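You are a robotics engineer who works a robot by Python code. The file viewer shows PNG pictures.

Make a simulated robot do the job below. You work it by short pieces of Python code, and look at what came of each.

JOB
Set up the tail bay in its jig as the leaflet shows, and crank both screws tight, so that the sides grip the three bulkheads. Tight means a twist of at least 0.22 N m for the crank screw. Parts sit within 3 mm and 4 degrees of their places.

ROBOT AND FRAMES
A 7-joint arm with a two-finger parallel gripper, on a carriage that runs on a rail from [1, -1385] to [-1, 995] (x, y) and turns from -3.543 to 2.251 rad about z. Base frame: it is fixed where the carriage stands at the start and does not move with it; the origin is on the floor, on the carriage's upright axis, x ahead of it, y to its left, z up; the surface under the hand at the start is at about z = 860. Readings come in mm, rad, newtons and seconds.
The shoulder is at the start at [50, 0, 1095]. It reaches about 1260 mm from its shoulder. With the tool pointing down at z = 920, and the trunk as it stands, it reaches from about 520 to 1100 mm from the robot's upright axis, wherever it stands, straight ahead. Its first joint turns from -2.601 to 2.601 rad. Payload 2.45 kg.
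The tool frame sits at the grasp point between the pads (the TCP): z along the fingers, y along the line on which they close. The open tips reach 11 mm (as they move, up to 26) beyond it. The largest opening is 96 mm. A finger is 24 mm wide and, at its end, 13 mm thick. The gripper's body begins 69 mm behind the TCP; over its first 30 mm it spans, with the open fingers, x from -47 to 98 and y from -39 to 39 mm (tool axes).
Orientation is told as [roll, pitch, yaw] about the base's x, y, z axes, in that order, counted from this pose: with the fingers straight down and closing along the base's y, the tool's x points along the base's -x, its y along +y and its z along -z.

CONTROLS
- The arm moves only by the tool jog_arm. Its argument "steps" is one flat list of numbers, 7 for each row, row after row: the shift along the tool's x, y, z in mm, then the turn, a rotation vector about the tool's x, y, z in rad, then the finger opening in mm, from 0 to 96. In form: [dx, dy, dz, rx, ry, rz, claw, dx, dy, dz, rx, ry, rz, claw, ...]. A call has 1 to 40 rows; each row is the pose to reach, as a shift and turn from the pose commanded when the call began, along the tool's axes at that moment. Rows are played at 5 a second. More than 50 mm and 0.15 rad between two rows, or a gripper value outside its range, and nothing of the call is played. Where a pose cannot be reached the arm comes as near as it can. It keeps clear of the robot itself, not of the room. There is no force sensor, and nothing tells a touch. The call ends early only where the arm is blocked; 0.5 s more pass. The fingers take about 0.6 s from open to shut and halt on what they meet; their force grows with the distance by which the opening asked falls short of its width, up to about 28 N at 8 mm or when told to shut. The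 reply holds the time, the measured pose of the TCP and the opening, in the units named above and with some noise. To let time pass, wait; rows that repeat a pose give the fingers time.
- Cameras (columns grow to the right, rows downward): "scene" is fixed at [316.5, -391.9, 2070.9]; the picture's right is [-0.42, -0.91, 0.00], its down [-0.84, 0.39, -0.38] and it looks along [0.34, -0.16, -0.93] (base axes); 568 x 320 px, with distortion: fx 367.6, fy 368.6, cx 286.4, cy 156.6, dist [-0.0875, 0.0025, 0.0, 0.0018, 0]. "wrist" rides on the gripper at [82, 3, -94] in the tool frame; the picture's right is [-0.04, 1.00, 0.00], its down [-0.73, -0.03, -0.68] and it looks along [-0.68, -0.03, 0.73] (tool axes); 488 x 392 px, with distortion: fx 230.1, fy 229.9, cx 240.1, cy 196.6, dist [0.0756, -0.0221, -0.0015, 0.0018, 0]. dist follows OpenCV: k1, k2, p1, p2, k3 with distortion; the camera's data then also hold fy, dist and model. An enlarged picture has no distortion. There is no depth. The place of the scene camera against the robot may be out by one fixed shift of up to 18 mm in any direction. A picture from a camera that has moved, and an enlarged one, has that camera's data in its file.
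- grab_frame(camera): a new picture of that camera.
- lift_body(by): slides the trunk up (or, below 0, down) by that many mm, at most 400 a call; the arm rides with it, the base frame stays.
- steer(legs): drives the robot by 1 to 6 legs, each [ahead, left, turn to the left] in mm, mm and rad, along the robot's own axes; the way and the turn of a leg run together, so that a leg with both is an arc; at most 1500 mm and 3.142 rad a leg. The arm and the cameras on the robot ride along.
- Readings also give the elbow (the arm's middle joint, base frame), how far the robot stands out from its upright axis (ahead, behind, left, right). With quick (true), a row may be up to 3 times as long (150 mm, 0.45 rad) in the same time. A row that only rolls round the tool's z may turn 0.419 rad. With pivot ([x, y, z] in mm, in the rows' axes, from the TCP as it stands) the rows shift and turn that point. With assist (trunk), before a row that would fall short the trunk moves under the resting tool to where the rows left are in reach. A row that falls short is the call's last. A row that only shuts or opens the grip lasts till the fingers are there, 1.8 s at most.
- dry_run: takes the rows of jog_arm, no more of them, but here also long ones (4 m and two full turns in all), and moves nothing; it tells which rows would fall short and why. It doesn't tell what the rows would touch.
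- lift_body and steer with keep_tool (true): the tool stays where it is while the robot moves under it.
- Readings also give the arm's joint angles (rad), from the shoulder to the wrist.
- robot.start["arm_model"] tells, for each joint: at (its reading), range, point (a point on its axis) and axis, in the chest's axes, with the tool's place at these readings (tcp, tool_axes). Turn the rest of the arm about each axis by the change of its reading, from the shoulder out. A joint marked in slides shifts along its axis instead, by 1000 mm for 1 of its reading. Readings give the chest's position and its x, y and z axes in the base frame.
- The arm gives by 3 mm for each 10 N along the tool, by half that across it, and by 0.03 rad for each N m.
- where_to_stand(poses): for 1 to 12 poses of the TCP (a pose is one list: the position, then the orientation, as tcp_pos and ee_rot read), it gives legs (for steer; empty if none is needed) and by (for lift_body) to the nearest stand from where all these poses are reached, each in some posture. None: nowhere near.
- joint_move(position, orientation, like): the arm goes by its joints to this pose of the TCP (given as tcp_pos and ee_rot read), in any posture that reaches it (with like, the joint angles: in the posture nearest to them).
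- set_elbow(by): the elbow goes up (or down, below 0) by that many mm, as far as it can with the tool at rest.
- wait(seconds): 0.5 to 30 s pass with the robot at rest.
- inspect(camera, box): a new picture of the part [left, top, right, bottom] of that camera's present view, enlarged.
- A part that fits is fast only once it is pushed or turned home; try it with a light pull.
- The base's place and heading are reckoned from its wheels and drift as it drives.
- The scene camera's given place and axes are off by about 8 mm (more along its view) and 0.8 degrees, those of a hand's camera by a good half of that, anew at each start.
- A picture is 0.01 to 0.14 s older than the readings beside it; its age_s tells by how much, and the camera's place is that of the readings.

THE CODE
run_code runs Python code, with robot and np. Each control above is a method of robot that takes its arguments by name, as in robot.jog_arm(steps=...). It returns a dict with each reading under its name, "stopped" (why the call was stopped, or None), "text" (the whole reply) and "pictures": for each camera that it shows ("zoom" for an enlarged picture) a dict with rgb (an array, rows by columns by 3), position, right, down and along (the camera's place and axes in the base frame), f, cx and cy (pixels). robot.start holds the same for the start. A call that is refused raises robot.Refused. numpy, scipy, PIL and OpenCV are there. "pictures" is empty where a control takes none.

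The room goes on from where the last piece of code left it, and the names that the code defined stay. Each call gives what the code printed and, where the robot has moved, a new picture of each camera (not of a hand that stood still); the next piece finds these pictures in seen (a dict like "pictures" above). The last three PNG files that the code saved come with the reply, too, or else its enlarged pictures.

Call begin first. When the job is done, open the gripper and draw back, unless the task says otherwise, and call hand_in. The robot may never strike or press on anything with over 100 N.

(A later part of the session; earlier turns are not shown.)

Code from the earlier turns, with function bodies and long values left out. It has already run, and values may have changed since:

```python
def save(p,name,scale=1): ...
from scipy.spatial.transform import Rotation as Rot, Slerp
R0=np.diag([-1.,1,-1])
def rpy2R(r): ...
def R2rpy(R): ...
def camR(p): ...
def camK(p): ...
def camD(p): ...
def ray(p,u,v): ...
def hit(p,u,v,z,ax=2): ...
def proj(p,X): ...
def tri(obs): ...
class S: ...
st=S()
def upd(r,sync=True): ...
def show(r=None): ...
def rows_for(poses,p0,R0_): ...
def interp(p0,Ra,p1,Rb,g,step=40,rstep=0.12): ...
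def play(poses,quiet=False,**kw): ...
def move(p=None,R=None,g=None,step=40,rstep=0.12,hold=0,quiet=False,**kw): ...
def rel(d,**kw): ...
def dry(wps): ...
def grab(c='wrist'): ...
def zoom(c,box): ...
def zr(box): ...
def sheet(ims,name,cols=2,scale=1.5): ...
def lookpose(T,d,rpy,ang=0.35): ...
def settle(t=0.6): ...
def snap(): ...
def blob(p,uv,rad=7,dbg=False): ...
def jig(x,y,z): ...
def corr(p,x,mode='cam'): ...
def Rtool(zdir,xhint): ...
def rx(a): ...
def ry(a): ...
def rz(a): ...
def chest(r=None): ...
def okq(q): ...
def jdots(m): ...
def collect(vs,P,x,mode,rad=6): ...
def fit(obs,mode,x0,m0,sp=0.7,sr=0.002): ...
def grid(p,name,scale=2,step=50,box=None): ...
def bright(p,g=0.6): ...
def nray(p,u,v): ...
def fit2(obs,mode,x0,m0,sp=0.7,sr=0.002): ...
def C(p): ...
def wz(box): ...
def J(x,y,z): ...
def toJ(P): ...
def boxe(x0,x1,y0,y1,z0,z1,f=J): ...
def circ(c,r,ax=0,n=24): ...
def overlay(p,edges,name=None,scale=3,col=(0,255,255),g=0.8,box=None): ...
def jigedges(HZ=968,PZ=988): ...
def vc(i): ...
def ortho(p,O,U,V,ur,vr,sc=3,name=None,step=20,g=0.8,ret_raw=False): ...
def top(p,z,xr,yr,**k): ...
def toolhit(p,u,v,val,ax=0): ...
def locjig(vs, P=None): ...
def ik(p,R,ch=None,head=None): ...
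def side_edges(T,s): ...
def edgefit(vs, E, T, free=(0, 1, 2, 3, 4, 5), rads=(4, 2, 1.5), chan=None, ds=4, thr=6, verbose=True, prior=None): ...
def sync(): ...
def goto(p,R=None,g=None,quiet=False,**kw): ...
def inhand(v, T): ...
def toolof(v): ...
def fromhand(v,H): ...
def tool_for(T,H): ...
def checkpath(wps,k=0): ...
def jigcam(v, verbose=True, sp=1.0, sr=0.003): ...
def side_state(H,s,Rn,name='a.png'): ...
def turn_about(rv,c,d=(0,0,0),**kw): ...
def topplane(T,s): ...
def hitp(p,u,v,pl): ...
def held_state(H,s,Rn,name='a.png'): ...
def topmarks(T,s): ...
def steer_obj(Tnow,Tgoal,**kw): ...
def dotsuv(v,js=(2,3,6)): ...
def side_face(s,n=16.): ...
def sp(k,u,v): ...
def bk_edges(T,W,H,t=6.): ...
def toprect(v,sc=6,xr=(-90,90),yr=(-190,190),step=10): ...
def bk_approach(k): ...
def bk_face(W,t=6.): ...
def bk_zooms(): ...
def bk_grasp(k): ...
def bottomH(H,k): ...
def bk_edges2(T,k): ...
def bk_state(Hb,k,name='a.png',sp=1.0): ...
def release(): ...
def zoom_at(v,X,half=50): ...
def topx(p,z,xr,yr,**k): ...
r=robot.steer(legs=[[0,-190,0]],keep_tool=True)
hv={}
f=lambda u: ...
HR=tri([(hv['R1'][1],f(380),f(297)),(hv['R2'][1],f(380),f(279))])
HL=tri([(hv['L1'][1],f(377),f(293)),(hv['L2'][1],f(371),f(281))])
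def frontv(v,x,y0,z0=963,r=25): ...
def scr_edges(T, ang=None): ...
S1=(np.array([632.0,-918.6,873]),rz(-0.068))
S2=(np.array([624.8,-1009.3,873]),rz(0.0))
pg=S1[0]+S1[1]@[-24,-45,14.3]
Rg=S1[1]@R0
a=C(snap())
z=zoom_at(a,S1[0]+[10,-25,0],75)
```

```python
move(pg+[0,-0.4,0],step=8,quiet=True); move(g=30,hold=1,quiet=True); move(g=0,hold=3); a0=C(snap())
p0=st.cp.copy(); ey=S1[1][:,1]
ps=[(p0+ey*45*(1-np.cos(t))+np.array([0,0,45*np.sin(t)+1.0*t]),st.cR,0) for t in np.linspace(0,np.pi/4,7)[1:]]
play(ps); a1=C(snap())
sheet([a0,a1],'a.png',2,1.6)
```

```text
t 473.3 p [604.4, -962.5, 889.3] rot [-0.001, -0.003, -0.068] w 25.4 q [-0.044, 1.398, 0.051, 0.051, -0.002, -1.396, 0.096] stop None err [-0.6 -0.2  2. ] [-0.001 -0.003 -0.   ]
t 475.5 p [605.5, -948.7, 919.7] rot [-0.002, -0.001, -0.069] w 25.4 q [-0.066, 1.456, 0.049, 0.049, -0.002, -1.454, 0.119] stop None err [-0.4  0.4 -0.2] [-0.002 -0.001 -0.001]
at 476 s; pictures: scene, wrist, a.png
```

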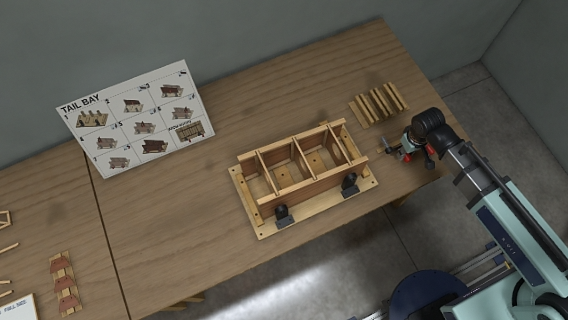

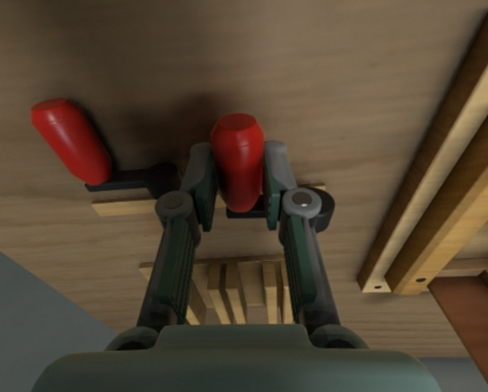

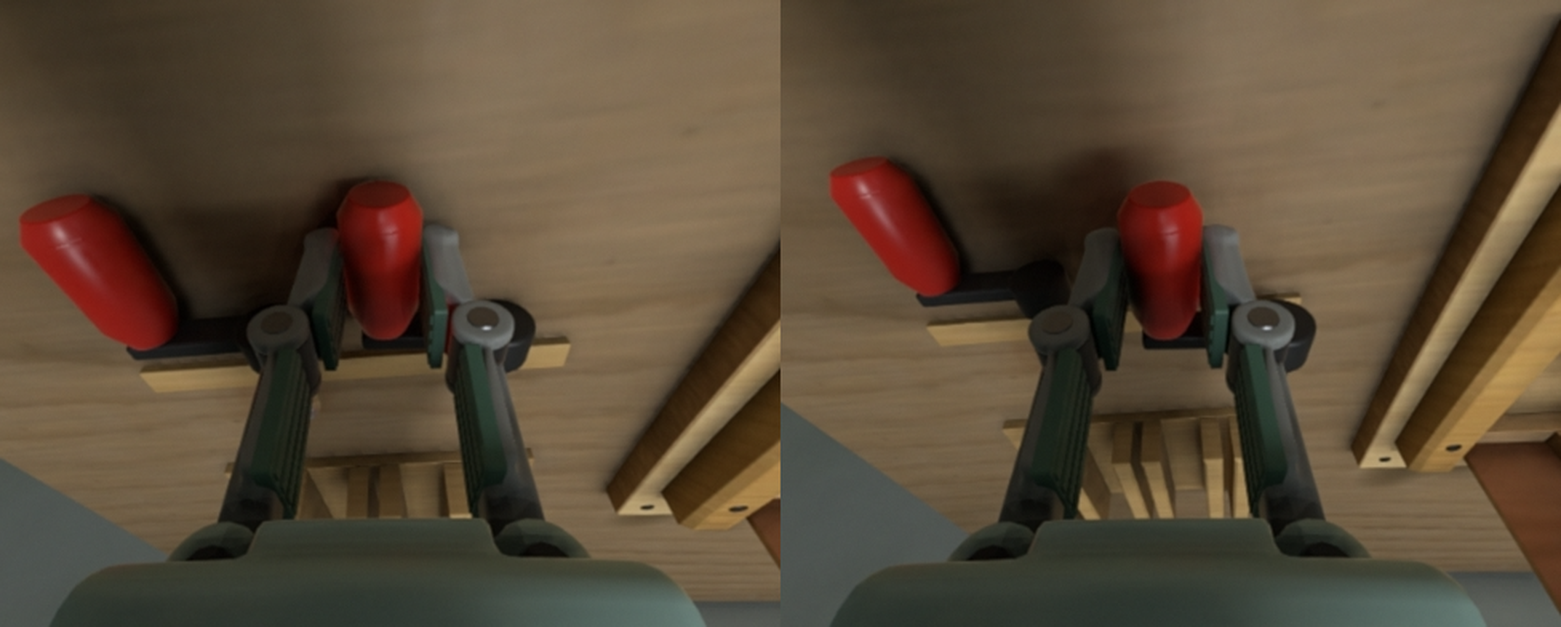

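```python
Hs=inhand(a0,S1); print(Hs[0])
hc=lambda: st.cp+st.cR@[0,0,14.5]      # handle axis point
ax=S1[1][:,0]
turn_about(-0.4*ax,hc(),rstep=0.08,quiet=True)
rel([0,0,893-hc()[2]],step=4,quiet=True)
ims=[]
for i in range(5):
    v=C(snap()); print(i,'handle z cmd',hc()[2].round(1),'err',(toolof(v)[0]-st.cp).round(1),Rot.from_matrix(toolof(v)[1]@st.cR.T).as_rotvec().round(3),st.w)
    z=wz([200,105,350,250]); ims.append(grid(bright(z,0.5),None,1.2))
    if i<4: rel([0,0,-2],step=1,quiet=True)
sheet(ims,'a.png',3,1)
```

```text
[-24.489  45.311  16.092]
0 handle z cmd 893.0 err [-1.4  0.7  1. ] [-0.004 -0.002 -0.003] 25.4
1 handle z cmd 891.0 err [-0.7  1.3  2.1] [-0.003 -0.001 -0.002] 25.4
2 handle z cmd 889.0 err [-1.6  1.1  2.2] [-0.    -0.005 -0.002] 25.4
3 handle z cmd 887.0 err [-1.3  0.9  2.9] [-0.    -0.004 -0.004] 25.4
4 handle z cmd 885.0 err [0.2 0.9 3.1] [-0.    -0.003 -0.003] 25.4
at 485 s; pictures: scene, wrist, a.png
```

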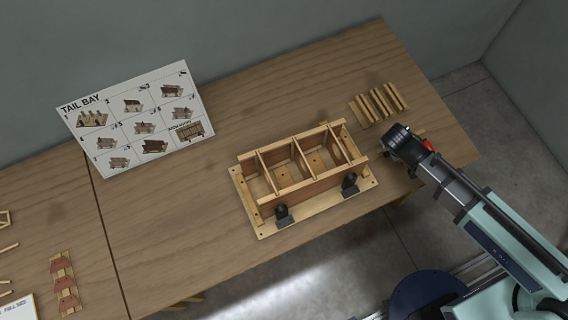

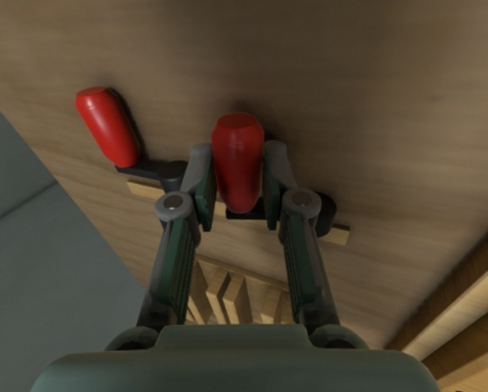

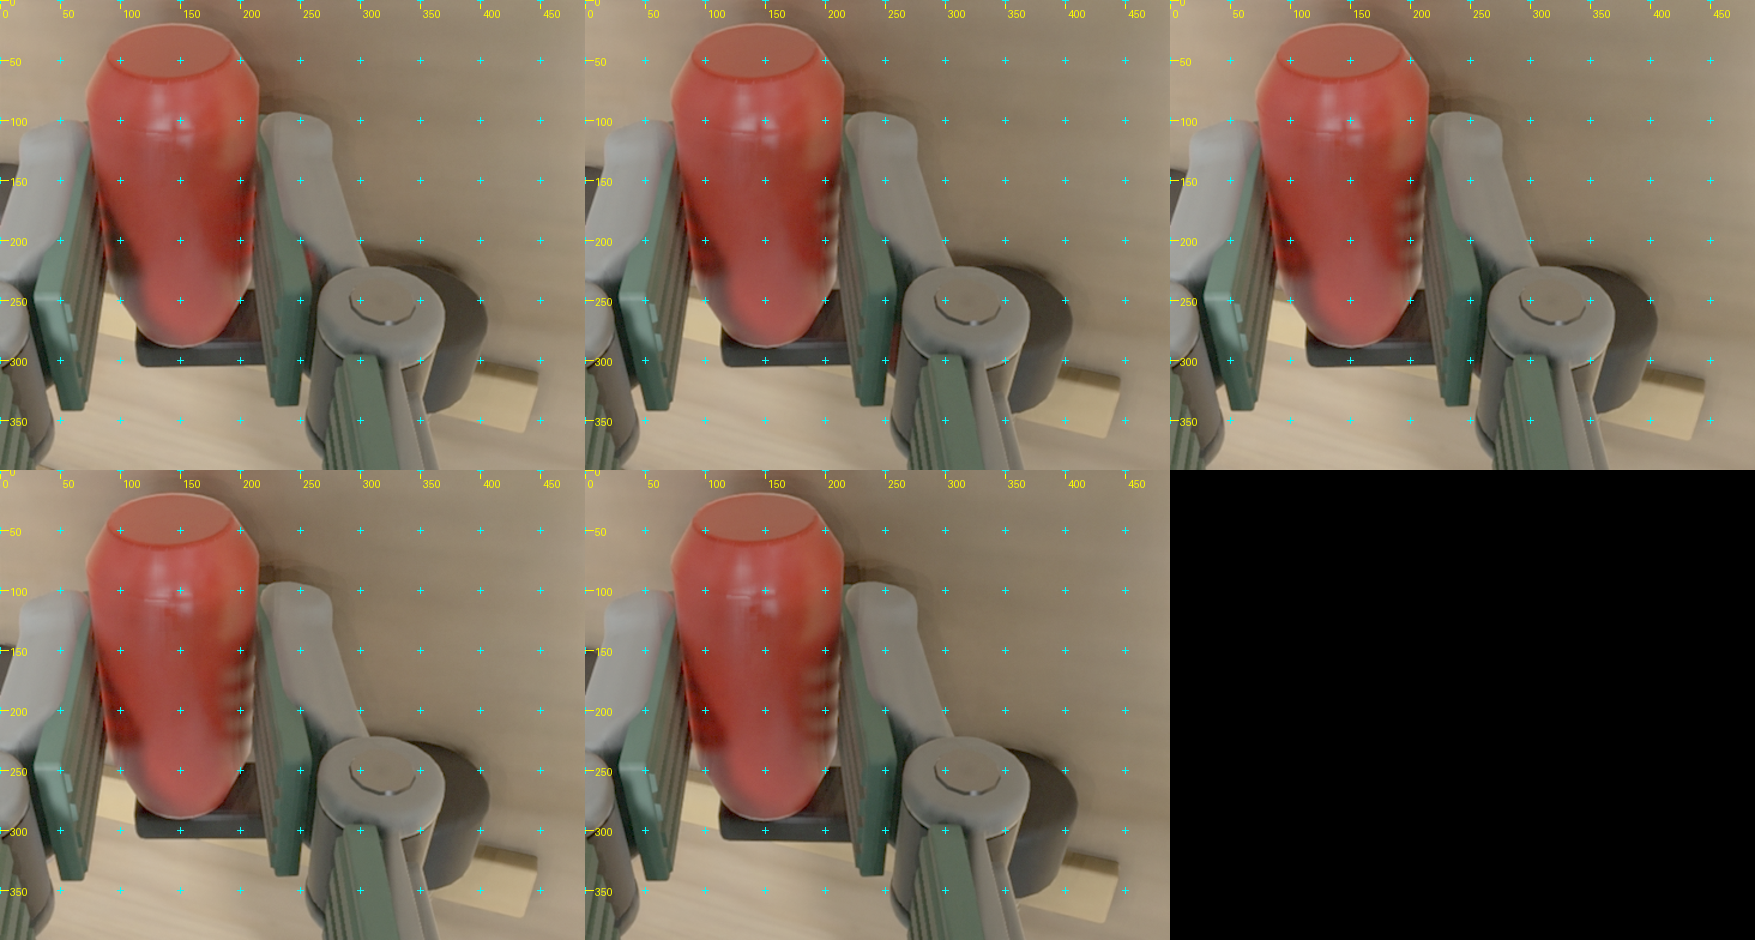

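```python
rel([0,0,20],step=5,quiet=True)
turn_about(0.4*ax,hc(),rstep=0.08,quiet=True)
move(p0+[0,0,12],Rg,step=8,quiet=True); move(p0+[0,0,0.3],step=3,quiet=True); settle(); show()
move(g=29,hold=2,quiet=True); move(g=44,hold=2,quiet=True)
rel([0,0,40],step=10,quiet=True); move([610,-985,1000],[0,0,0],g=96,quiet=True); a=C(snap())
move([640,-950,1000],[0,0,-1.57],quiet=True); b=C(snap()); bz=[zoom_at(b,[635,y,875],62) for y in(-940,-1035)]
sheet([overlay(a,scr_edges(S1)+scr_edges(S2),None,3.5,box=(120,30,340,185),g=0.6)]+[overlay(z,scr_edges(S1)+scr_edges(S2),None,1.6,g=0.6) for z in bz],'a.png',2,1)
```

```text
t 490.7 p [603.7, -961.3, 890.2] rot [-0.003, -0.003, -0.069] w 25.4 q [-0.045, 1.4, 0.051, 0.051, -0.002, -1.398, 0.098] stop None err [-1.3  1.   2.6] [-0.003 -0.003 -0.001]
at 500 s; pictures: scene, wrist, a.png
```

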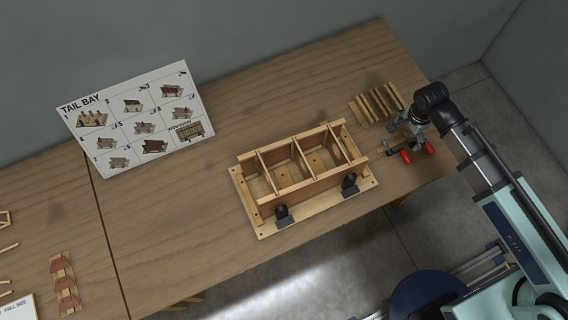

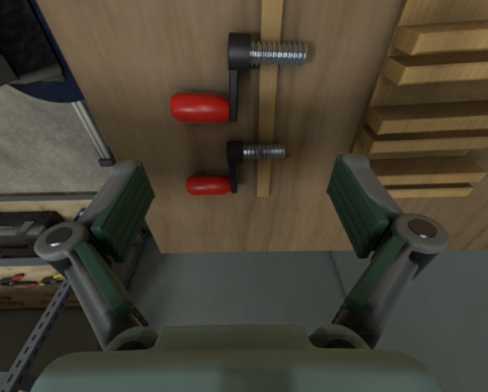

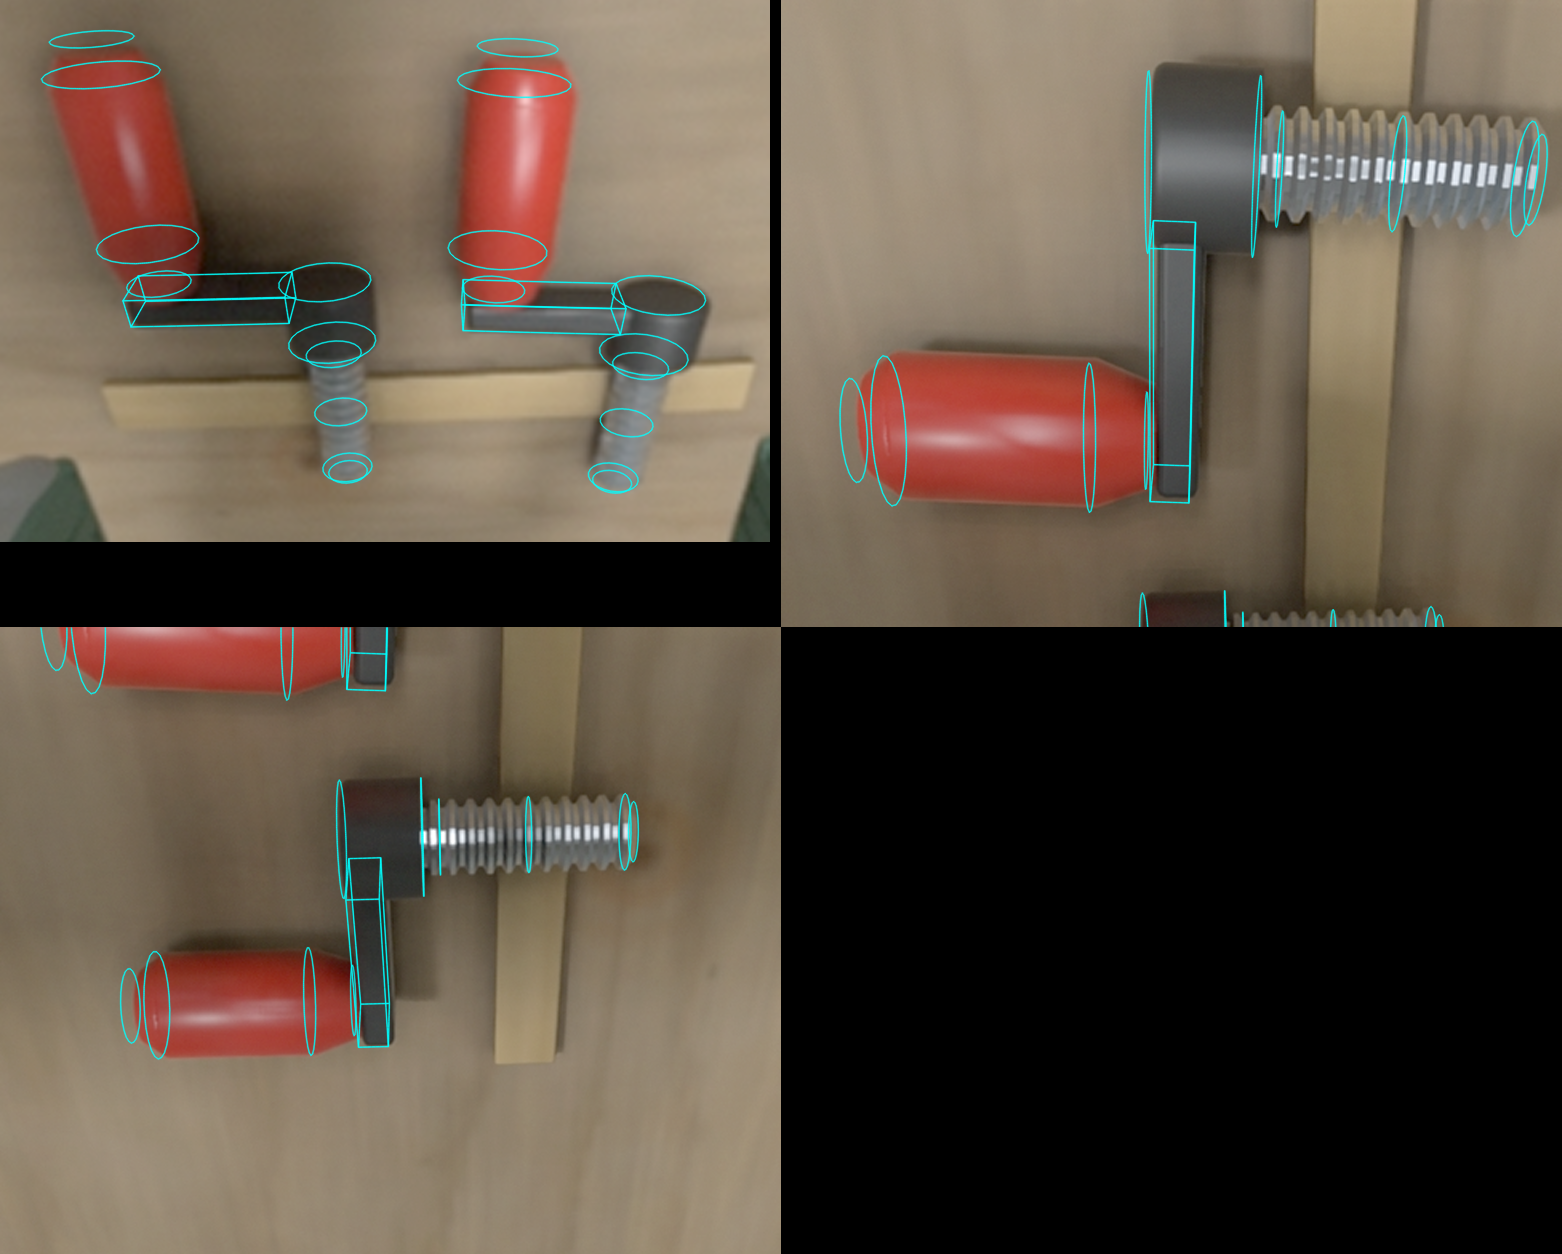

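```python
def scr_edges(T):
    f=lambda x,y,z:T[0]+T[1]@[x,y,z]; E=[]
    def ring(x,y,r):
        P=[f(x,y+r*np.cos(t),r*np.sin(t)) for t in np.linspace(0,2*np.pi,25)]; return list(zip(P[:-1],P[1:]))
    for x,r in((0,12.5),(16,12.5),(20,8),(40,8),(59.5,8),(61.2,6.3)): E+=ring(x,0,r)
    for x,r in((-0.5,8.5),(-11,13),(-47.5,13),(-53,9)): E+=ring(x,-CR,r)
    E+=boxe(0.2,7.2,-52,-10,-7.5,7.5,f=f)
    return E
CR=44.6
S1=(np.array([632.9,-918.3,873]),rz(-0.061)); S2=(np.array([625.8,-1009.3,873]),rz(0.0))
move([600,-1000,1020],[0,0,-1.57],quiet=True)
r=robot.steer(legs=[[0,-305,0]],keep_tool=True); print(r['text']); upd(r)
al=np.radians(28)
GS=Rtool([np.cos(al),0,-np.sin(al)],[0,0,1])
# lowest pad corner at x=-18, 1.7 mm above the table
PS=np.array([-18,-CR,-11.3])-GS@[-12,0,25.5]; print(PS)
for Sx in(S1,S2): print(ik(Sx[0]+Sx[1]@PS,Sx[1]@GS),ik(Sx[0]+Sx[1]@PS+[-40,0,40],Sx[1]@GS)[0])
for hy in(-723.5,-483.9):
    for th_ in np.arange(0,2*np.pi+.1,np.pi/4):
        Rs=rx(th_-np.pi); o=np.array([587.5-61.2,hy,963])
        print(hy,round(th_,2),ik(o+Rs@PS,Rs@GS)[0])
```

```text
t: 507.5
tcp_pos: [598.7, -995.7, 1020.5]
ee_rot: [0.002, -0.002, -1.564]
gripper_width: 95.8
joint angles: [-0.492, 1.628, 0.079, 0.079, -0.002, -1.63, 2.044]
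elbow: [508.2, -1039.6, 1230.8]
trunk travel left (down, up): [-707.0, 3.0]
robot x, y, heading: [1.5, -1277.7, -0.009]
stands out: [664.0, 267.0, 2487.0, 316.0]
chest position: [0.5, -1280.8, 1201.6]
chest axes: [[0.9999, -0.0114, 0.0], [0.0114, 0.9999, -0.0001], [0.0, 0.0001, 1.0]]
[-34.882 -44.6    11.267]
(array([ -0.765,   1.153, 531.273,  -1.293,  -0.732,  -1.475]), array([ -0.765,   1.153, 531.273,   1.849,   0.732,   1.667])) [ -0.825   1.204 489.777  -1.237  -0.8    -1.521]
(array([ -0.589,   1.093, 469.222,  -1.412,  -0.51 ,  -1.455]), array([ -0.589,   1.093, 469.222,   1.729,   0.51 ,   1.687])) [ -0.646   1.142 422.118  -1.326  -0.57   -1.527]
-723.5 0.0 [ -1.189   1.076 740.877  -2.184  -1.496   2.188]
-723.5 0.79 [ -1.225   1.189 769.806  -1.886  -1.697   2.78 ]
-723.5 1.57 [ -1.226   1.306 741.606  -1.536  -1.699  -2.875]
-723.5 2.36 [ -1.192   1.379 667.831  -1.243  -1.479  -2.247]
-723.5 3.14 [ -1.129   1.354 584.44   -1.129  -1.072  -1.583]
-723.5 3.93 [ -1.072   1.215 545.772  -1.473  -0.658  -0.574]
-723.5 4.71 [ -1.071   1.064 583.515  -2.218  -0.744   0.799]
-723.5 5.5 [ -1.127   1.018 666.686  -2.353  -1.148   1.6  ]
-723.5 6.28 [ -1.189   1.076 740.877  -2.184  -1.496   2.188]
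-483.9 0.0 [ -1.294   1.19  946.05   -2.129  -1.512   2.041]
-483.9 0.79 [ -1.314   1.275 985.255  -1.873  -1.751   2.671]
-483.9 1.57 [ -1.315   1.368 963.767  -1.526  -1.787  -2.934]
-483.9 2.36 [ -1.295   1.428 891.011  -1.226  -1.591  -2.259]
-483.9 3.14 [ -1.262   1.414 803.08   -1.106  -1.215  -1.579]
-483.9 3.93 [ -1.233   1.316 754.467  -1.342  -0.826  -0.684]
-483.9 4.71 [ -1.232   1.2   781.73   -1.954  -0.805   0.527]
-483.9 5.5 [ -1.26    1.154 863.741  -2.21   -1.15    1.403]
-483.9 6.28 [ -1.294   1.19  946.05   -2.129  -1.512   2.041]
at 508 s; pictures: scene, wrist
```

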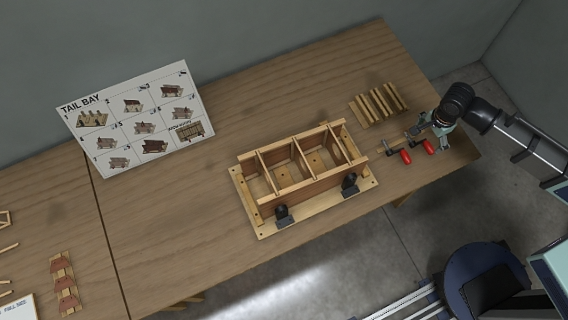

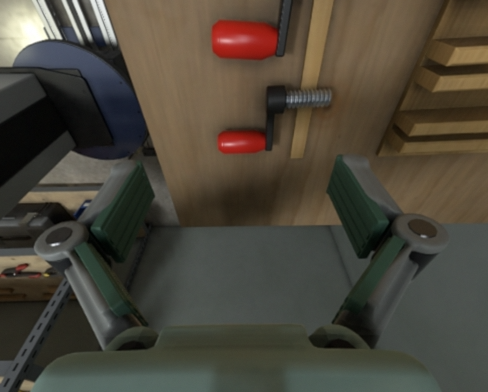

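```python
pg=S1[0]+S1[1]@PS; Rg=S1[1]@GS
wps=[([590,-960,1020],rpy2R([0,0,0.5])),([590,-960,1020],rpy2R([0,0,2.9])),(pg+[0,0,70],Rg),(pg+[0,0,30],Rg),(pg,Rg)]
checkpath(wps)
for w_ in wps[:4]: move(*w_,g=42,quiet=True)
a=C(snap()); show(); z=zoom_at(a,S1[0]+[10,-25,0],75)
overlay(z,scr_edges(S1),'a.png',2.5,g=0.6);
```

```text
ok [ -0.549   1.626 628.942  -0.     -1.626   0.037] maxstep 0.11
ok [ -0.549   1.626 628.942  -0.     -1.626  -2.363] maxstep 0.12
ok [ -0.765   1.279 506.913  -1.165  -0.774  -1.649] maxstep 0.2
ok [ -0.765   1.206 519.82   -1.238  -0.748  -1.549] maxstep 0
ok [ -0.765   1.153 531.273  -1.293  -0.732  -1.475] maxstep 0
t 519.8 p [594.5, -962.1, 914.1] rot [-0.003, 1.078, 3.074] w 41.8 q [-0.763, 1.206, 0.03, 0.03, -1.234, -0.747, -1.552] stop None err [-0.9 -1.4 -0.2] [ 0.002  0.004 -0.004]
at 520 s; pictures: scene, wrist, a.png
```

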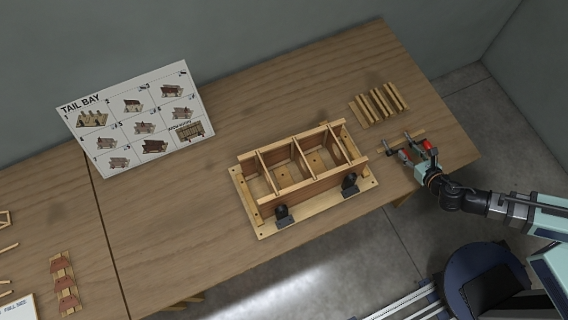

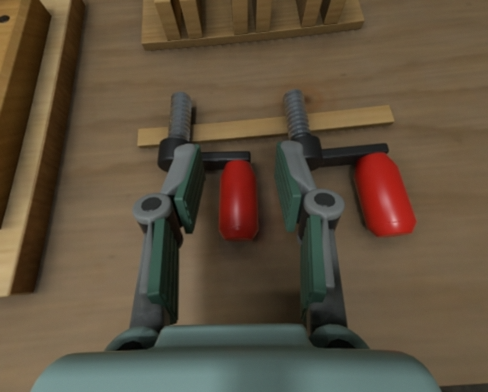

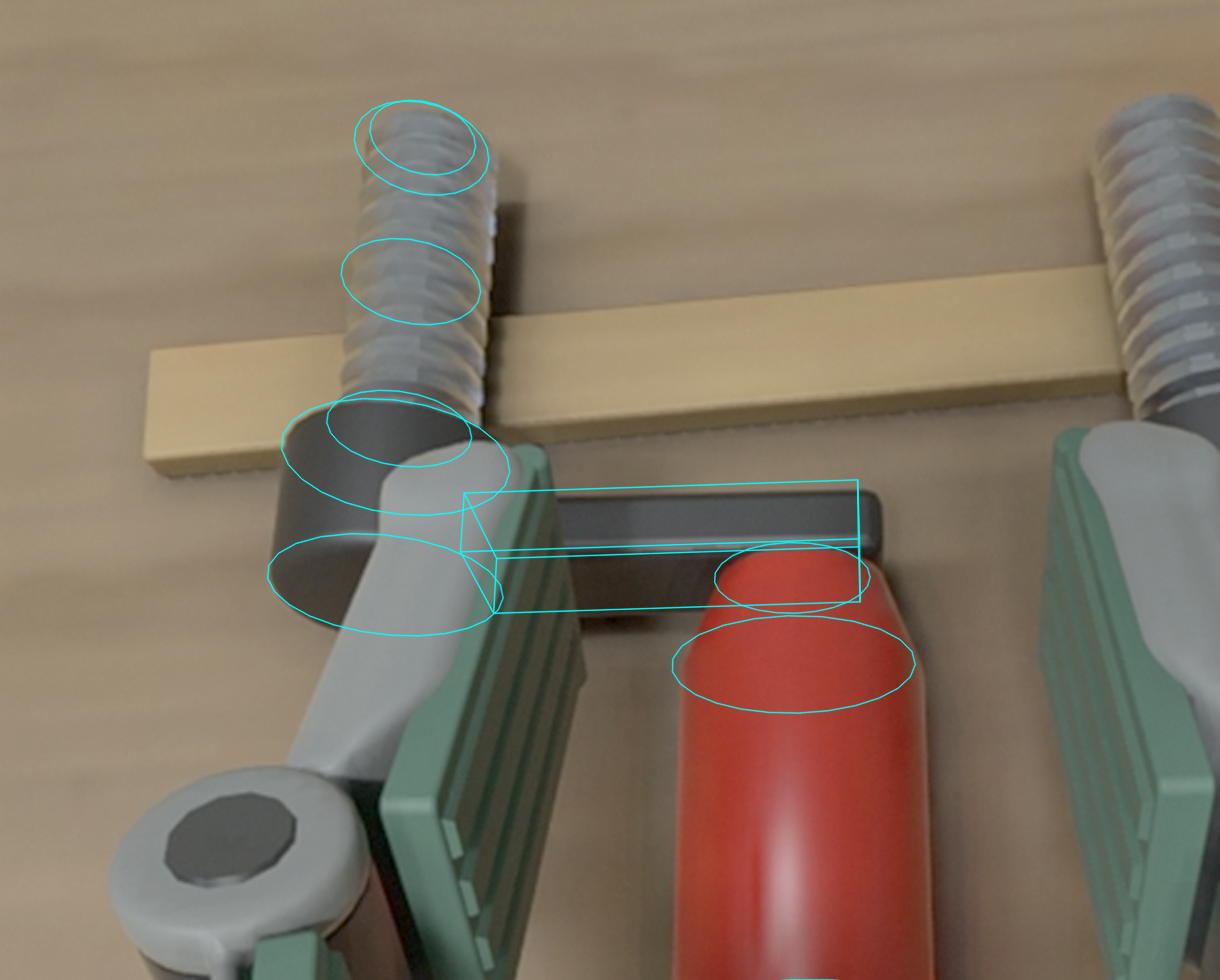

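```python
CR=45.
move(pg+[0.5,0,10],step=6,quiet=True); settle(); show()
move(pg+[0.5,0,3],step=3,quiet=True); settle(); show()
move(pg+[0.5,0,0],step=1.5,quiet=True); settle(); show()
move(g=30,hold=1,quiet=True); move(g=0,hold=3,quiet=True); a0=C(snap()); show(); print(toolof(a0)[0]-st.cp)
zz0=wz([140,50,290,215])
overlay(zz0,scr_edges(S1),'a.png',2.5,g=0.6);
```

```text
t 521.6 p [593.8, -960.9, 894.4] rot [-0.003, 1.078, 3.074] w 41.8 q [-0.764, 1.171, 0.033, 0.033, -1.269, -0.737, -1.501] stop None err [-2.1 -0.2  0.1] [ 0.002  0.004 -0.004]
t 523.2 p [593.6, -962.3, 887.5] rot [-0.005, 1.08, 3.075] w 41.8 q [-0.764, 1.159, 0.035, 0.035, -1.283, -0.733, -1.484] stop None err [-2.3 -1.6  0.2] [ 0.002  0.002 -0.001]
t 524.5 p [594.4, -961.0, 885.0] rot [-0.005, 1.08, 3.075] w 41.8 q [-0.764, 1.154, 0.035, 0.035, -1.288, -0.731, -1.477] stop None err [-1.5 -0.3  0.7] [ 0.002  0.002 -0.001]
t 527.0 p [594.4, -961.1, 885.1] rot [-0.003, 1.079, 3.078] w 26.0 q [-0.764, 1.154, 0.035, 0.035, -1.288, -0.731, -1.477] stop None err [-1.5 -0.4  0.8] [0.002 0.003 0.   ]
[-1.003 -0.707  0.401]
at 527 s; pictures: scene, wrist, a.png
```

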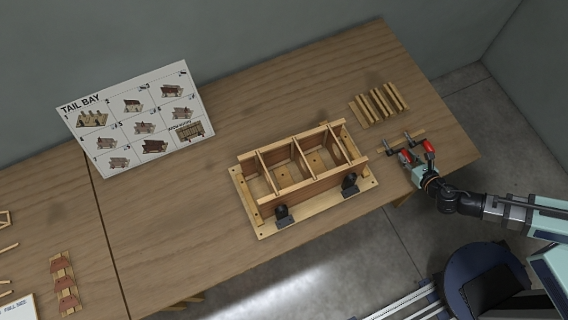

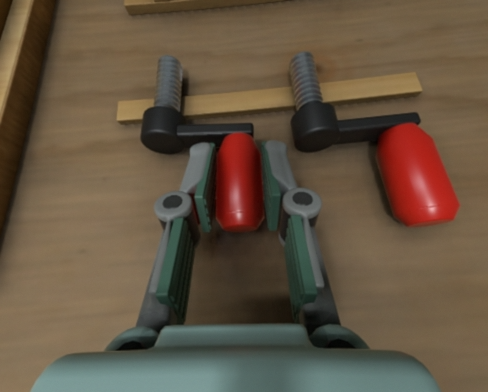

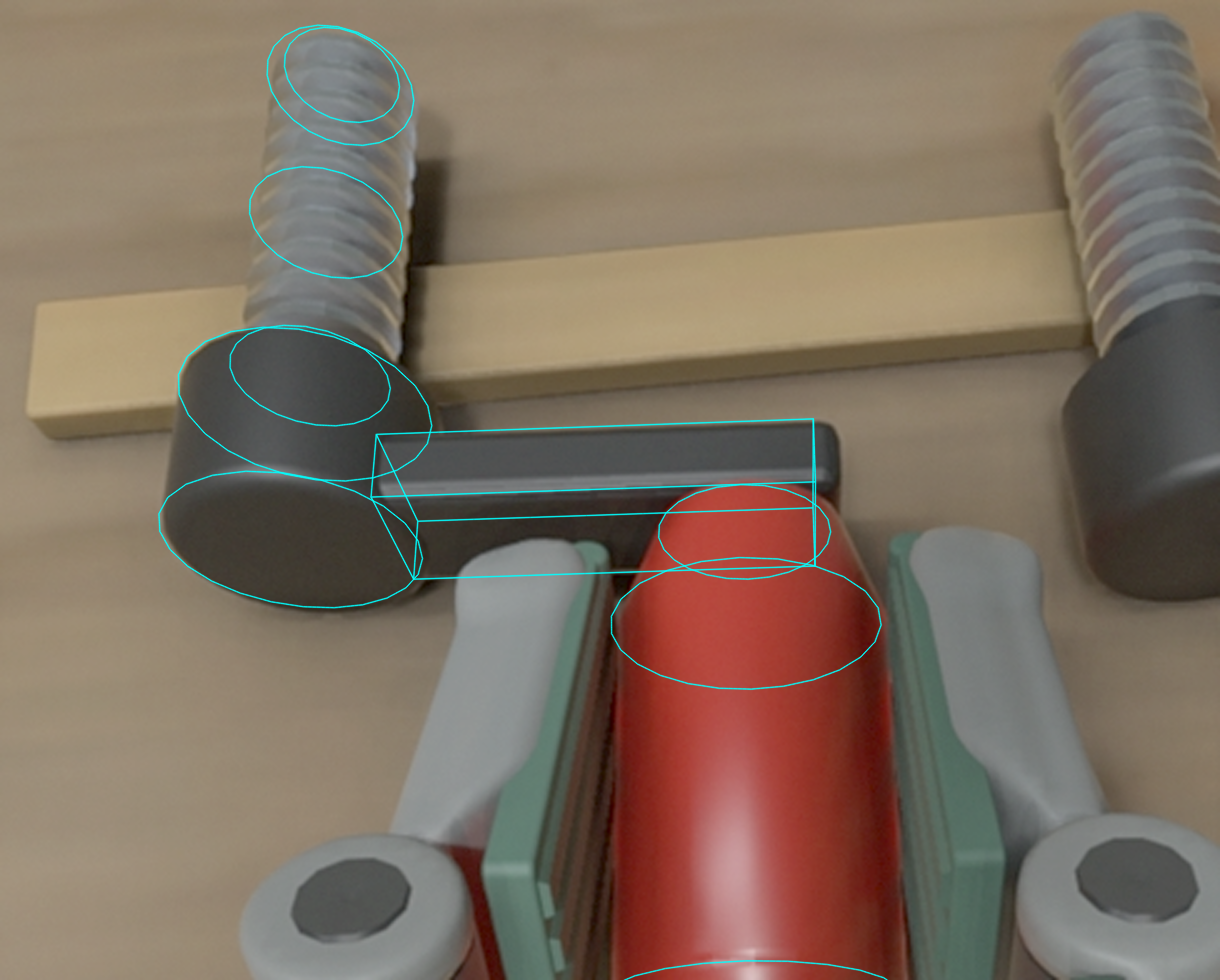

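```python
Hs=inhand(zz0,(S1[0]+[0,-0.4,0],S1[1])); print(Hs[0])
rel([0,0,12],step=4,quiet=True); rel([0,20,48],step=12,quiet=True)
HOLE={'R':np.array([587.5,-723.5,963.]),'L':np.array([587.5,-483.9,963.])}
def scr_pose(h,th_,depth): return h+[depth-61.2,0,0],rx(th_-np.pi)
th0=1.68
pf,Rf=tool_for(scr_pose(HOLE['R'],th0,-12),Hs)
p1,R1=tool_for(scr_pose(HOLE['R']+[0,-80,20],np.pi,-40),Hs)
p2,R2=tool_for(scr_pose(HOLE['R'],th0,-40),Hs)
wps=[(p1,R1),(p2,R2),(pf,Rf)]; checkpath(wps)
for w_ in wps: move(*w_,step=20,rstep=0.1,quiet=True)
a=C(snap()); show(); z=wz([140,20,290,215])
def hole_edges(h): return circ(h,8.3)+boxe(h[0],h[0]+16,h[1]-20,h[1]+20,878,963,f=lambda x,y,z:np.array([x,y,z]))
overlay(z,scr_edges(fromhand(z,Hs))+hole_edges(HOLE['R']),'a.png',2.5,g=0.5);
```

```text
[  6.346 -44.957  36.67 ]
ok [ -1.132   1.357 492.314  -1.124  -1.076  -1.585] maxstep 0.06
ok [ -1.278   1.316 721.702  -1.474  -1.736  -2.777] maxstep 0.1
ok [ -1.24    1.32  730.318  -1.484  -1.7    -2.783] maxstep 0
t 536.7 p [478.1, -717.9, 1010.2] rot [1.514, 0.098, -2.063] w 26.0 q [-1.241, 1.321, 0.134, 0.134, -1.48, -1.7, -2.782] stop None err [-0.8 -1.1  1.3] [0.003 0.005 0.003]
at 537 s; pictures: scene, wrist, a.png
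```

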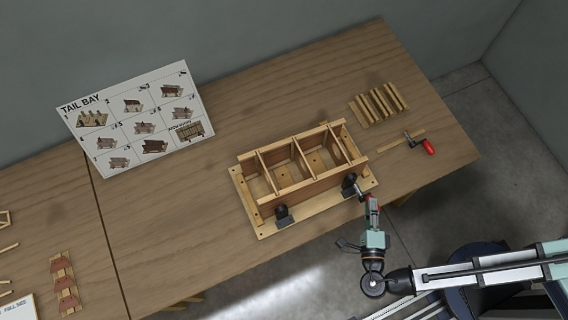

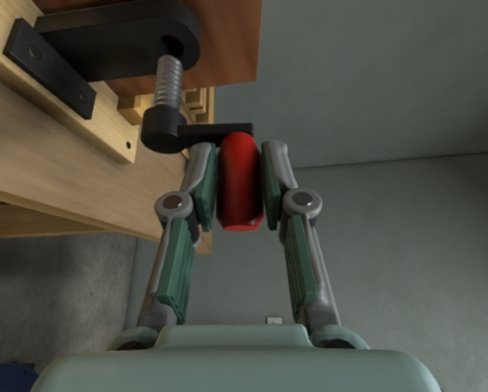

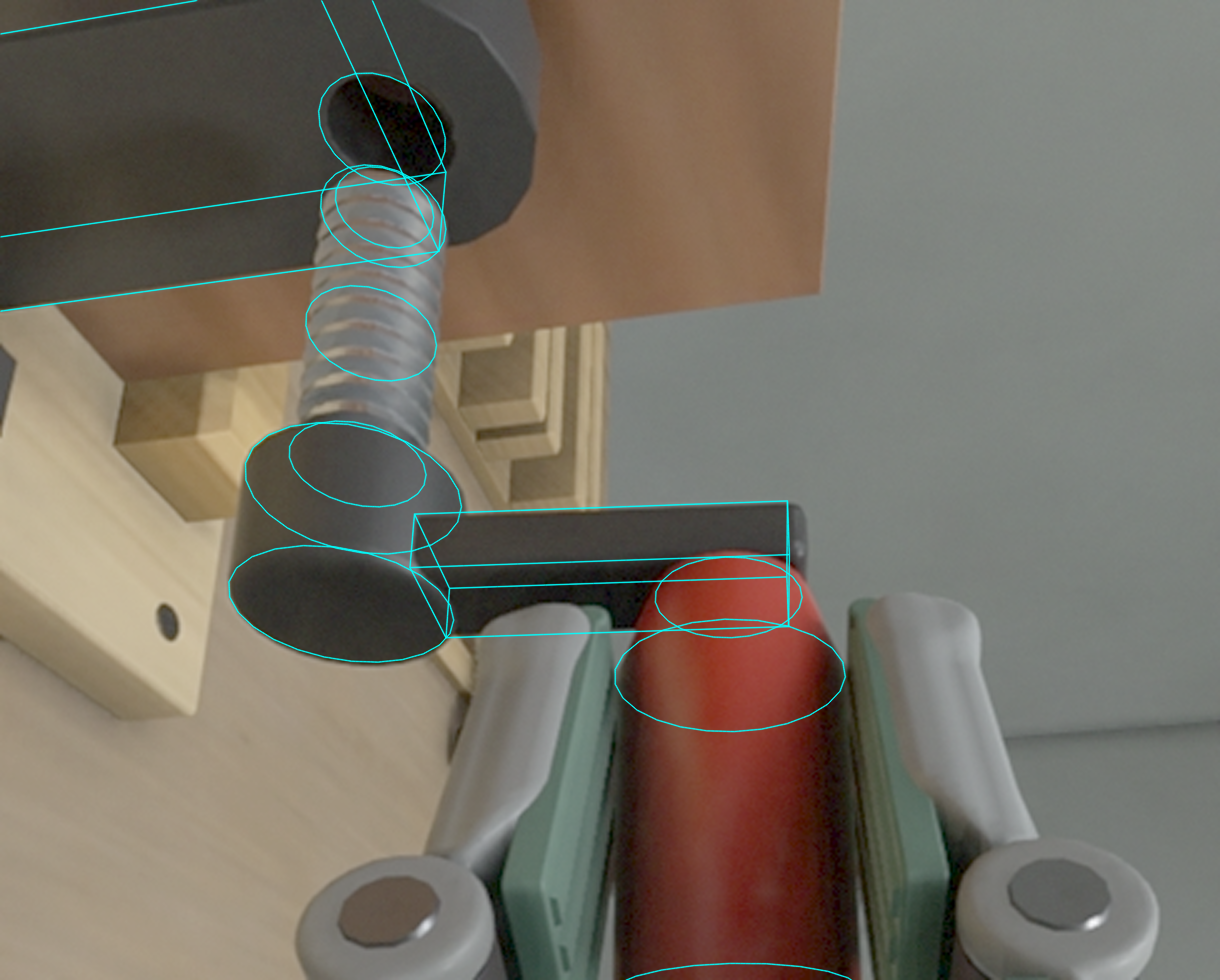

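```python
def ringE(r,n=24,sign=1):
    t=np.linspace(0,2*np.pi,n+1); P=np.c_[0*t,np.cos(t),np.sin(t)]
    return [(r*P[i],r*P[i+1],sign*(P[i]+P[i+1])/2) for i in range(n)]
def holefit(z,h,verbose=False):
    return edgefit([z],ringE(8.0),(h,np.eye(3)),free=(1,2),rads=(4,2,1),thr=0.8,ds=1,verbose=verbose,chan=lambda a:a.mean(2))[0]
z2=zoom_at(a,HOLE['R'],33)
h=holefit(z2,HOLE['R'],True)
ob=[(z2,*proj(z2,h)[0])]
for k in('R1','R2'):
    ob.append((hv[k][1],f(380),f(297 if k=='R1' else 279)))
print(tri(ob))
T=fromhand(z2,Hs); print('tip',T[0]+T[1]@[61.2,0,0],'axis',T[1][:,0])
overlay(z2,scr_edges(T)+circ(h,8.0),'a.png',2,g=0.45);
save(zoom('scene',[325,160,420,215]),'b.png',2)
```

```text
fit n 48 med 0.98 p [ 587.5  -723.58  964.03] rv [0. 0. 0.] d [-0.08  1.03]
(array([ 587.683, -723.425,  963.775]), [0.3254932911492475, 0.47934375056295964, 0.5533234433815937])
tip [ 574.71  -724.532  963.954] axis [ 1.     0.002 -0.004]
at 537 s; pictures: a.png, b.png
```

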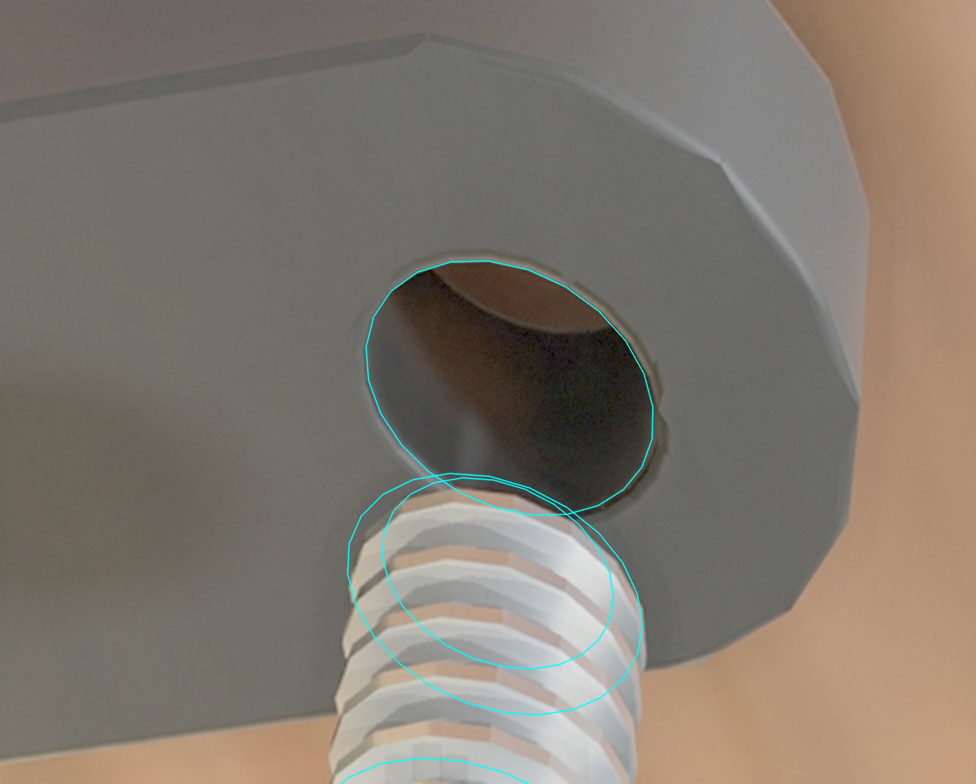

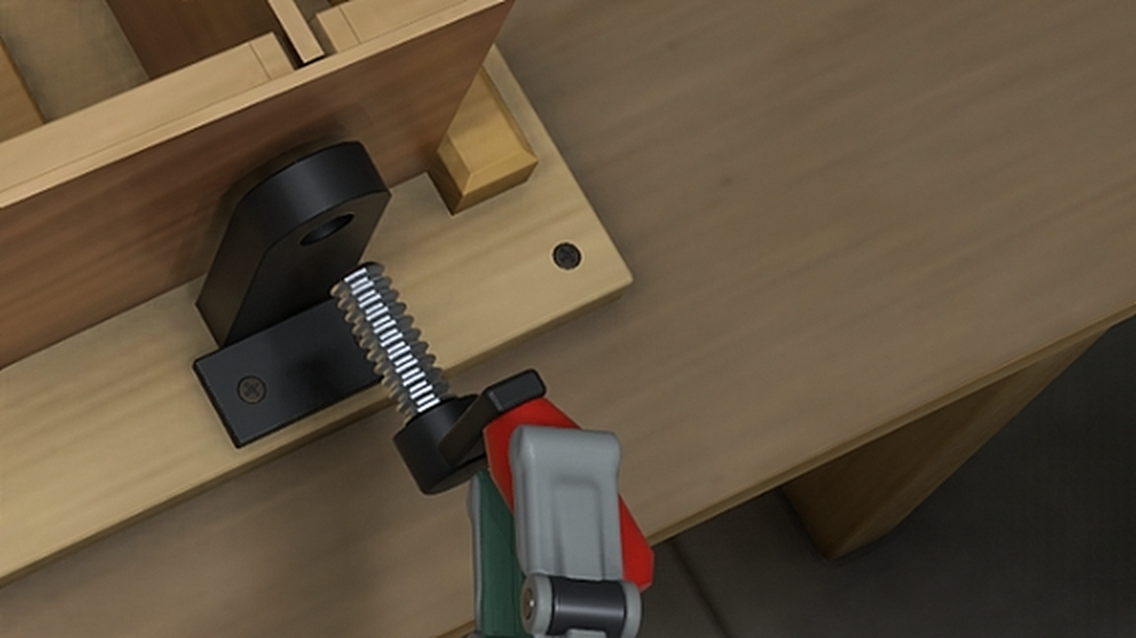

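```python
off=np.array([0,1.0,0.0])
def scr_cmd(h,th_,depth,H): 
    return tool_for(scr_pose(h+off,th_,depth),H)
def obs_scr(H,h,tag=''):
    a=C(snap()); T=fromhand(a,H); tip=T[0]+T[1]@[61.2,0,0]
    print(tag,'tip-hole',(tip-h).round(1),'axis',T[1][1:,0].round(3),'cmd err',(toolof(a)[0]-st.cp).round(1),'w',st.w,'q7',st.q[6])
    z=wz([135,25,265,160]); return overlay(z,scr_edges(T)[:48]+scr_edges(T)[96:120],None,1.1,g=0.5)
ims=[];sc=[]
for d in(-4,0,2,4):
    move(*scr_cmd(HOLE['R'],th0,d,Hs),step=2,quiet=True); ims.append(obs_scr(Hs,HOLE['R'],d)); sc.append(zoom('scene',[325,160,420,215]))
sheet(ims,'a.png',2,1.3); sheet([s['rgb'][40:280,80:340] for s in sc],'b.png',2,2.5)
```

```text
-4 tip-hole [-3.8  0.4  0.8] axis [ 0.001 -0.003] cmd err [ 0.3 -0.9  1.1] w 26.0 q7 -2.786
0 tip-hole [-0.3  0.4  0.3] axis [ 0.    -0.003] cmd err [-0.2 -0.7  0.6] w 26.0 q7 -2.786
2 tip-hole [ 1.8 -0.3  0. ] axis [ 0.    -0.002] cmd err [-0.1 -1.5  0.3] w 26.0 q7 -2.786
4 tip-hole [ 5.4  0.1 -0.4] axis [-0.002 -0.004] cmd err [ 1.6 -0.7 -0. ] w 26.0 q7 -2.787
at 542 s; pictures: scene, wrist, a.png, b.png
```

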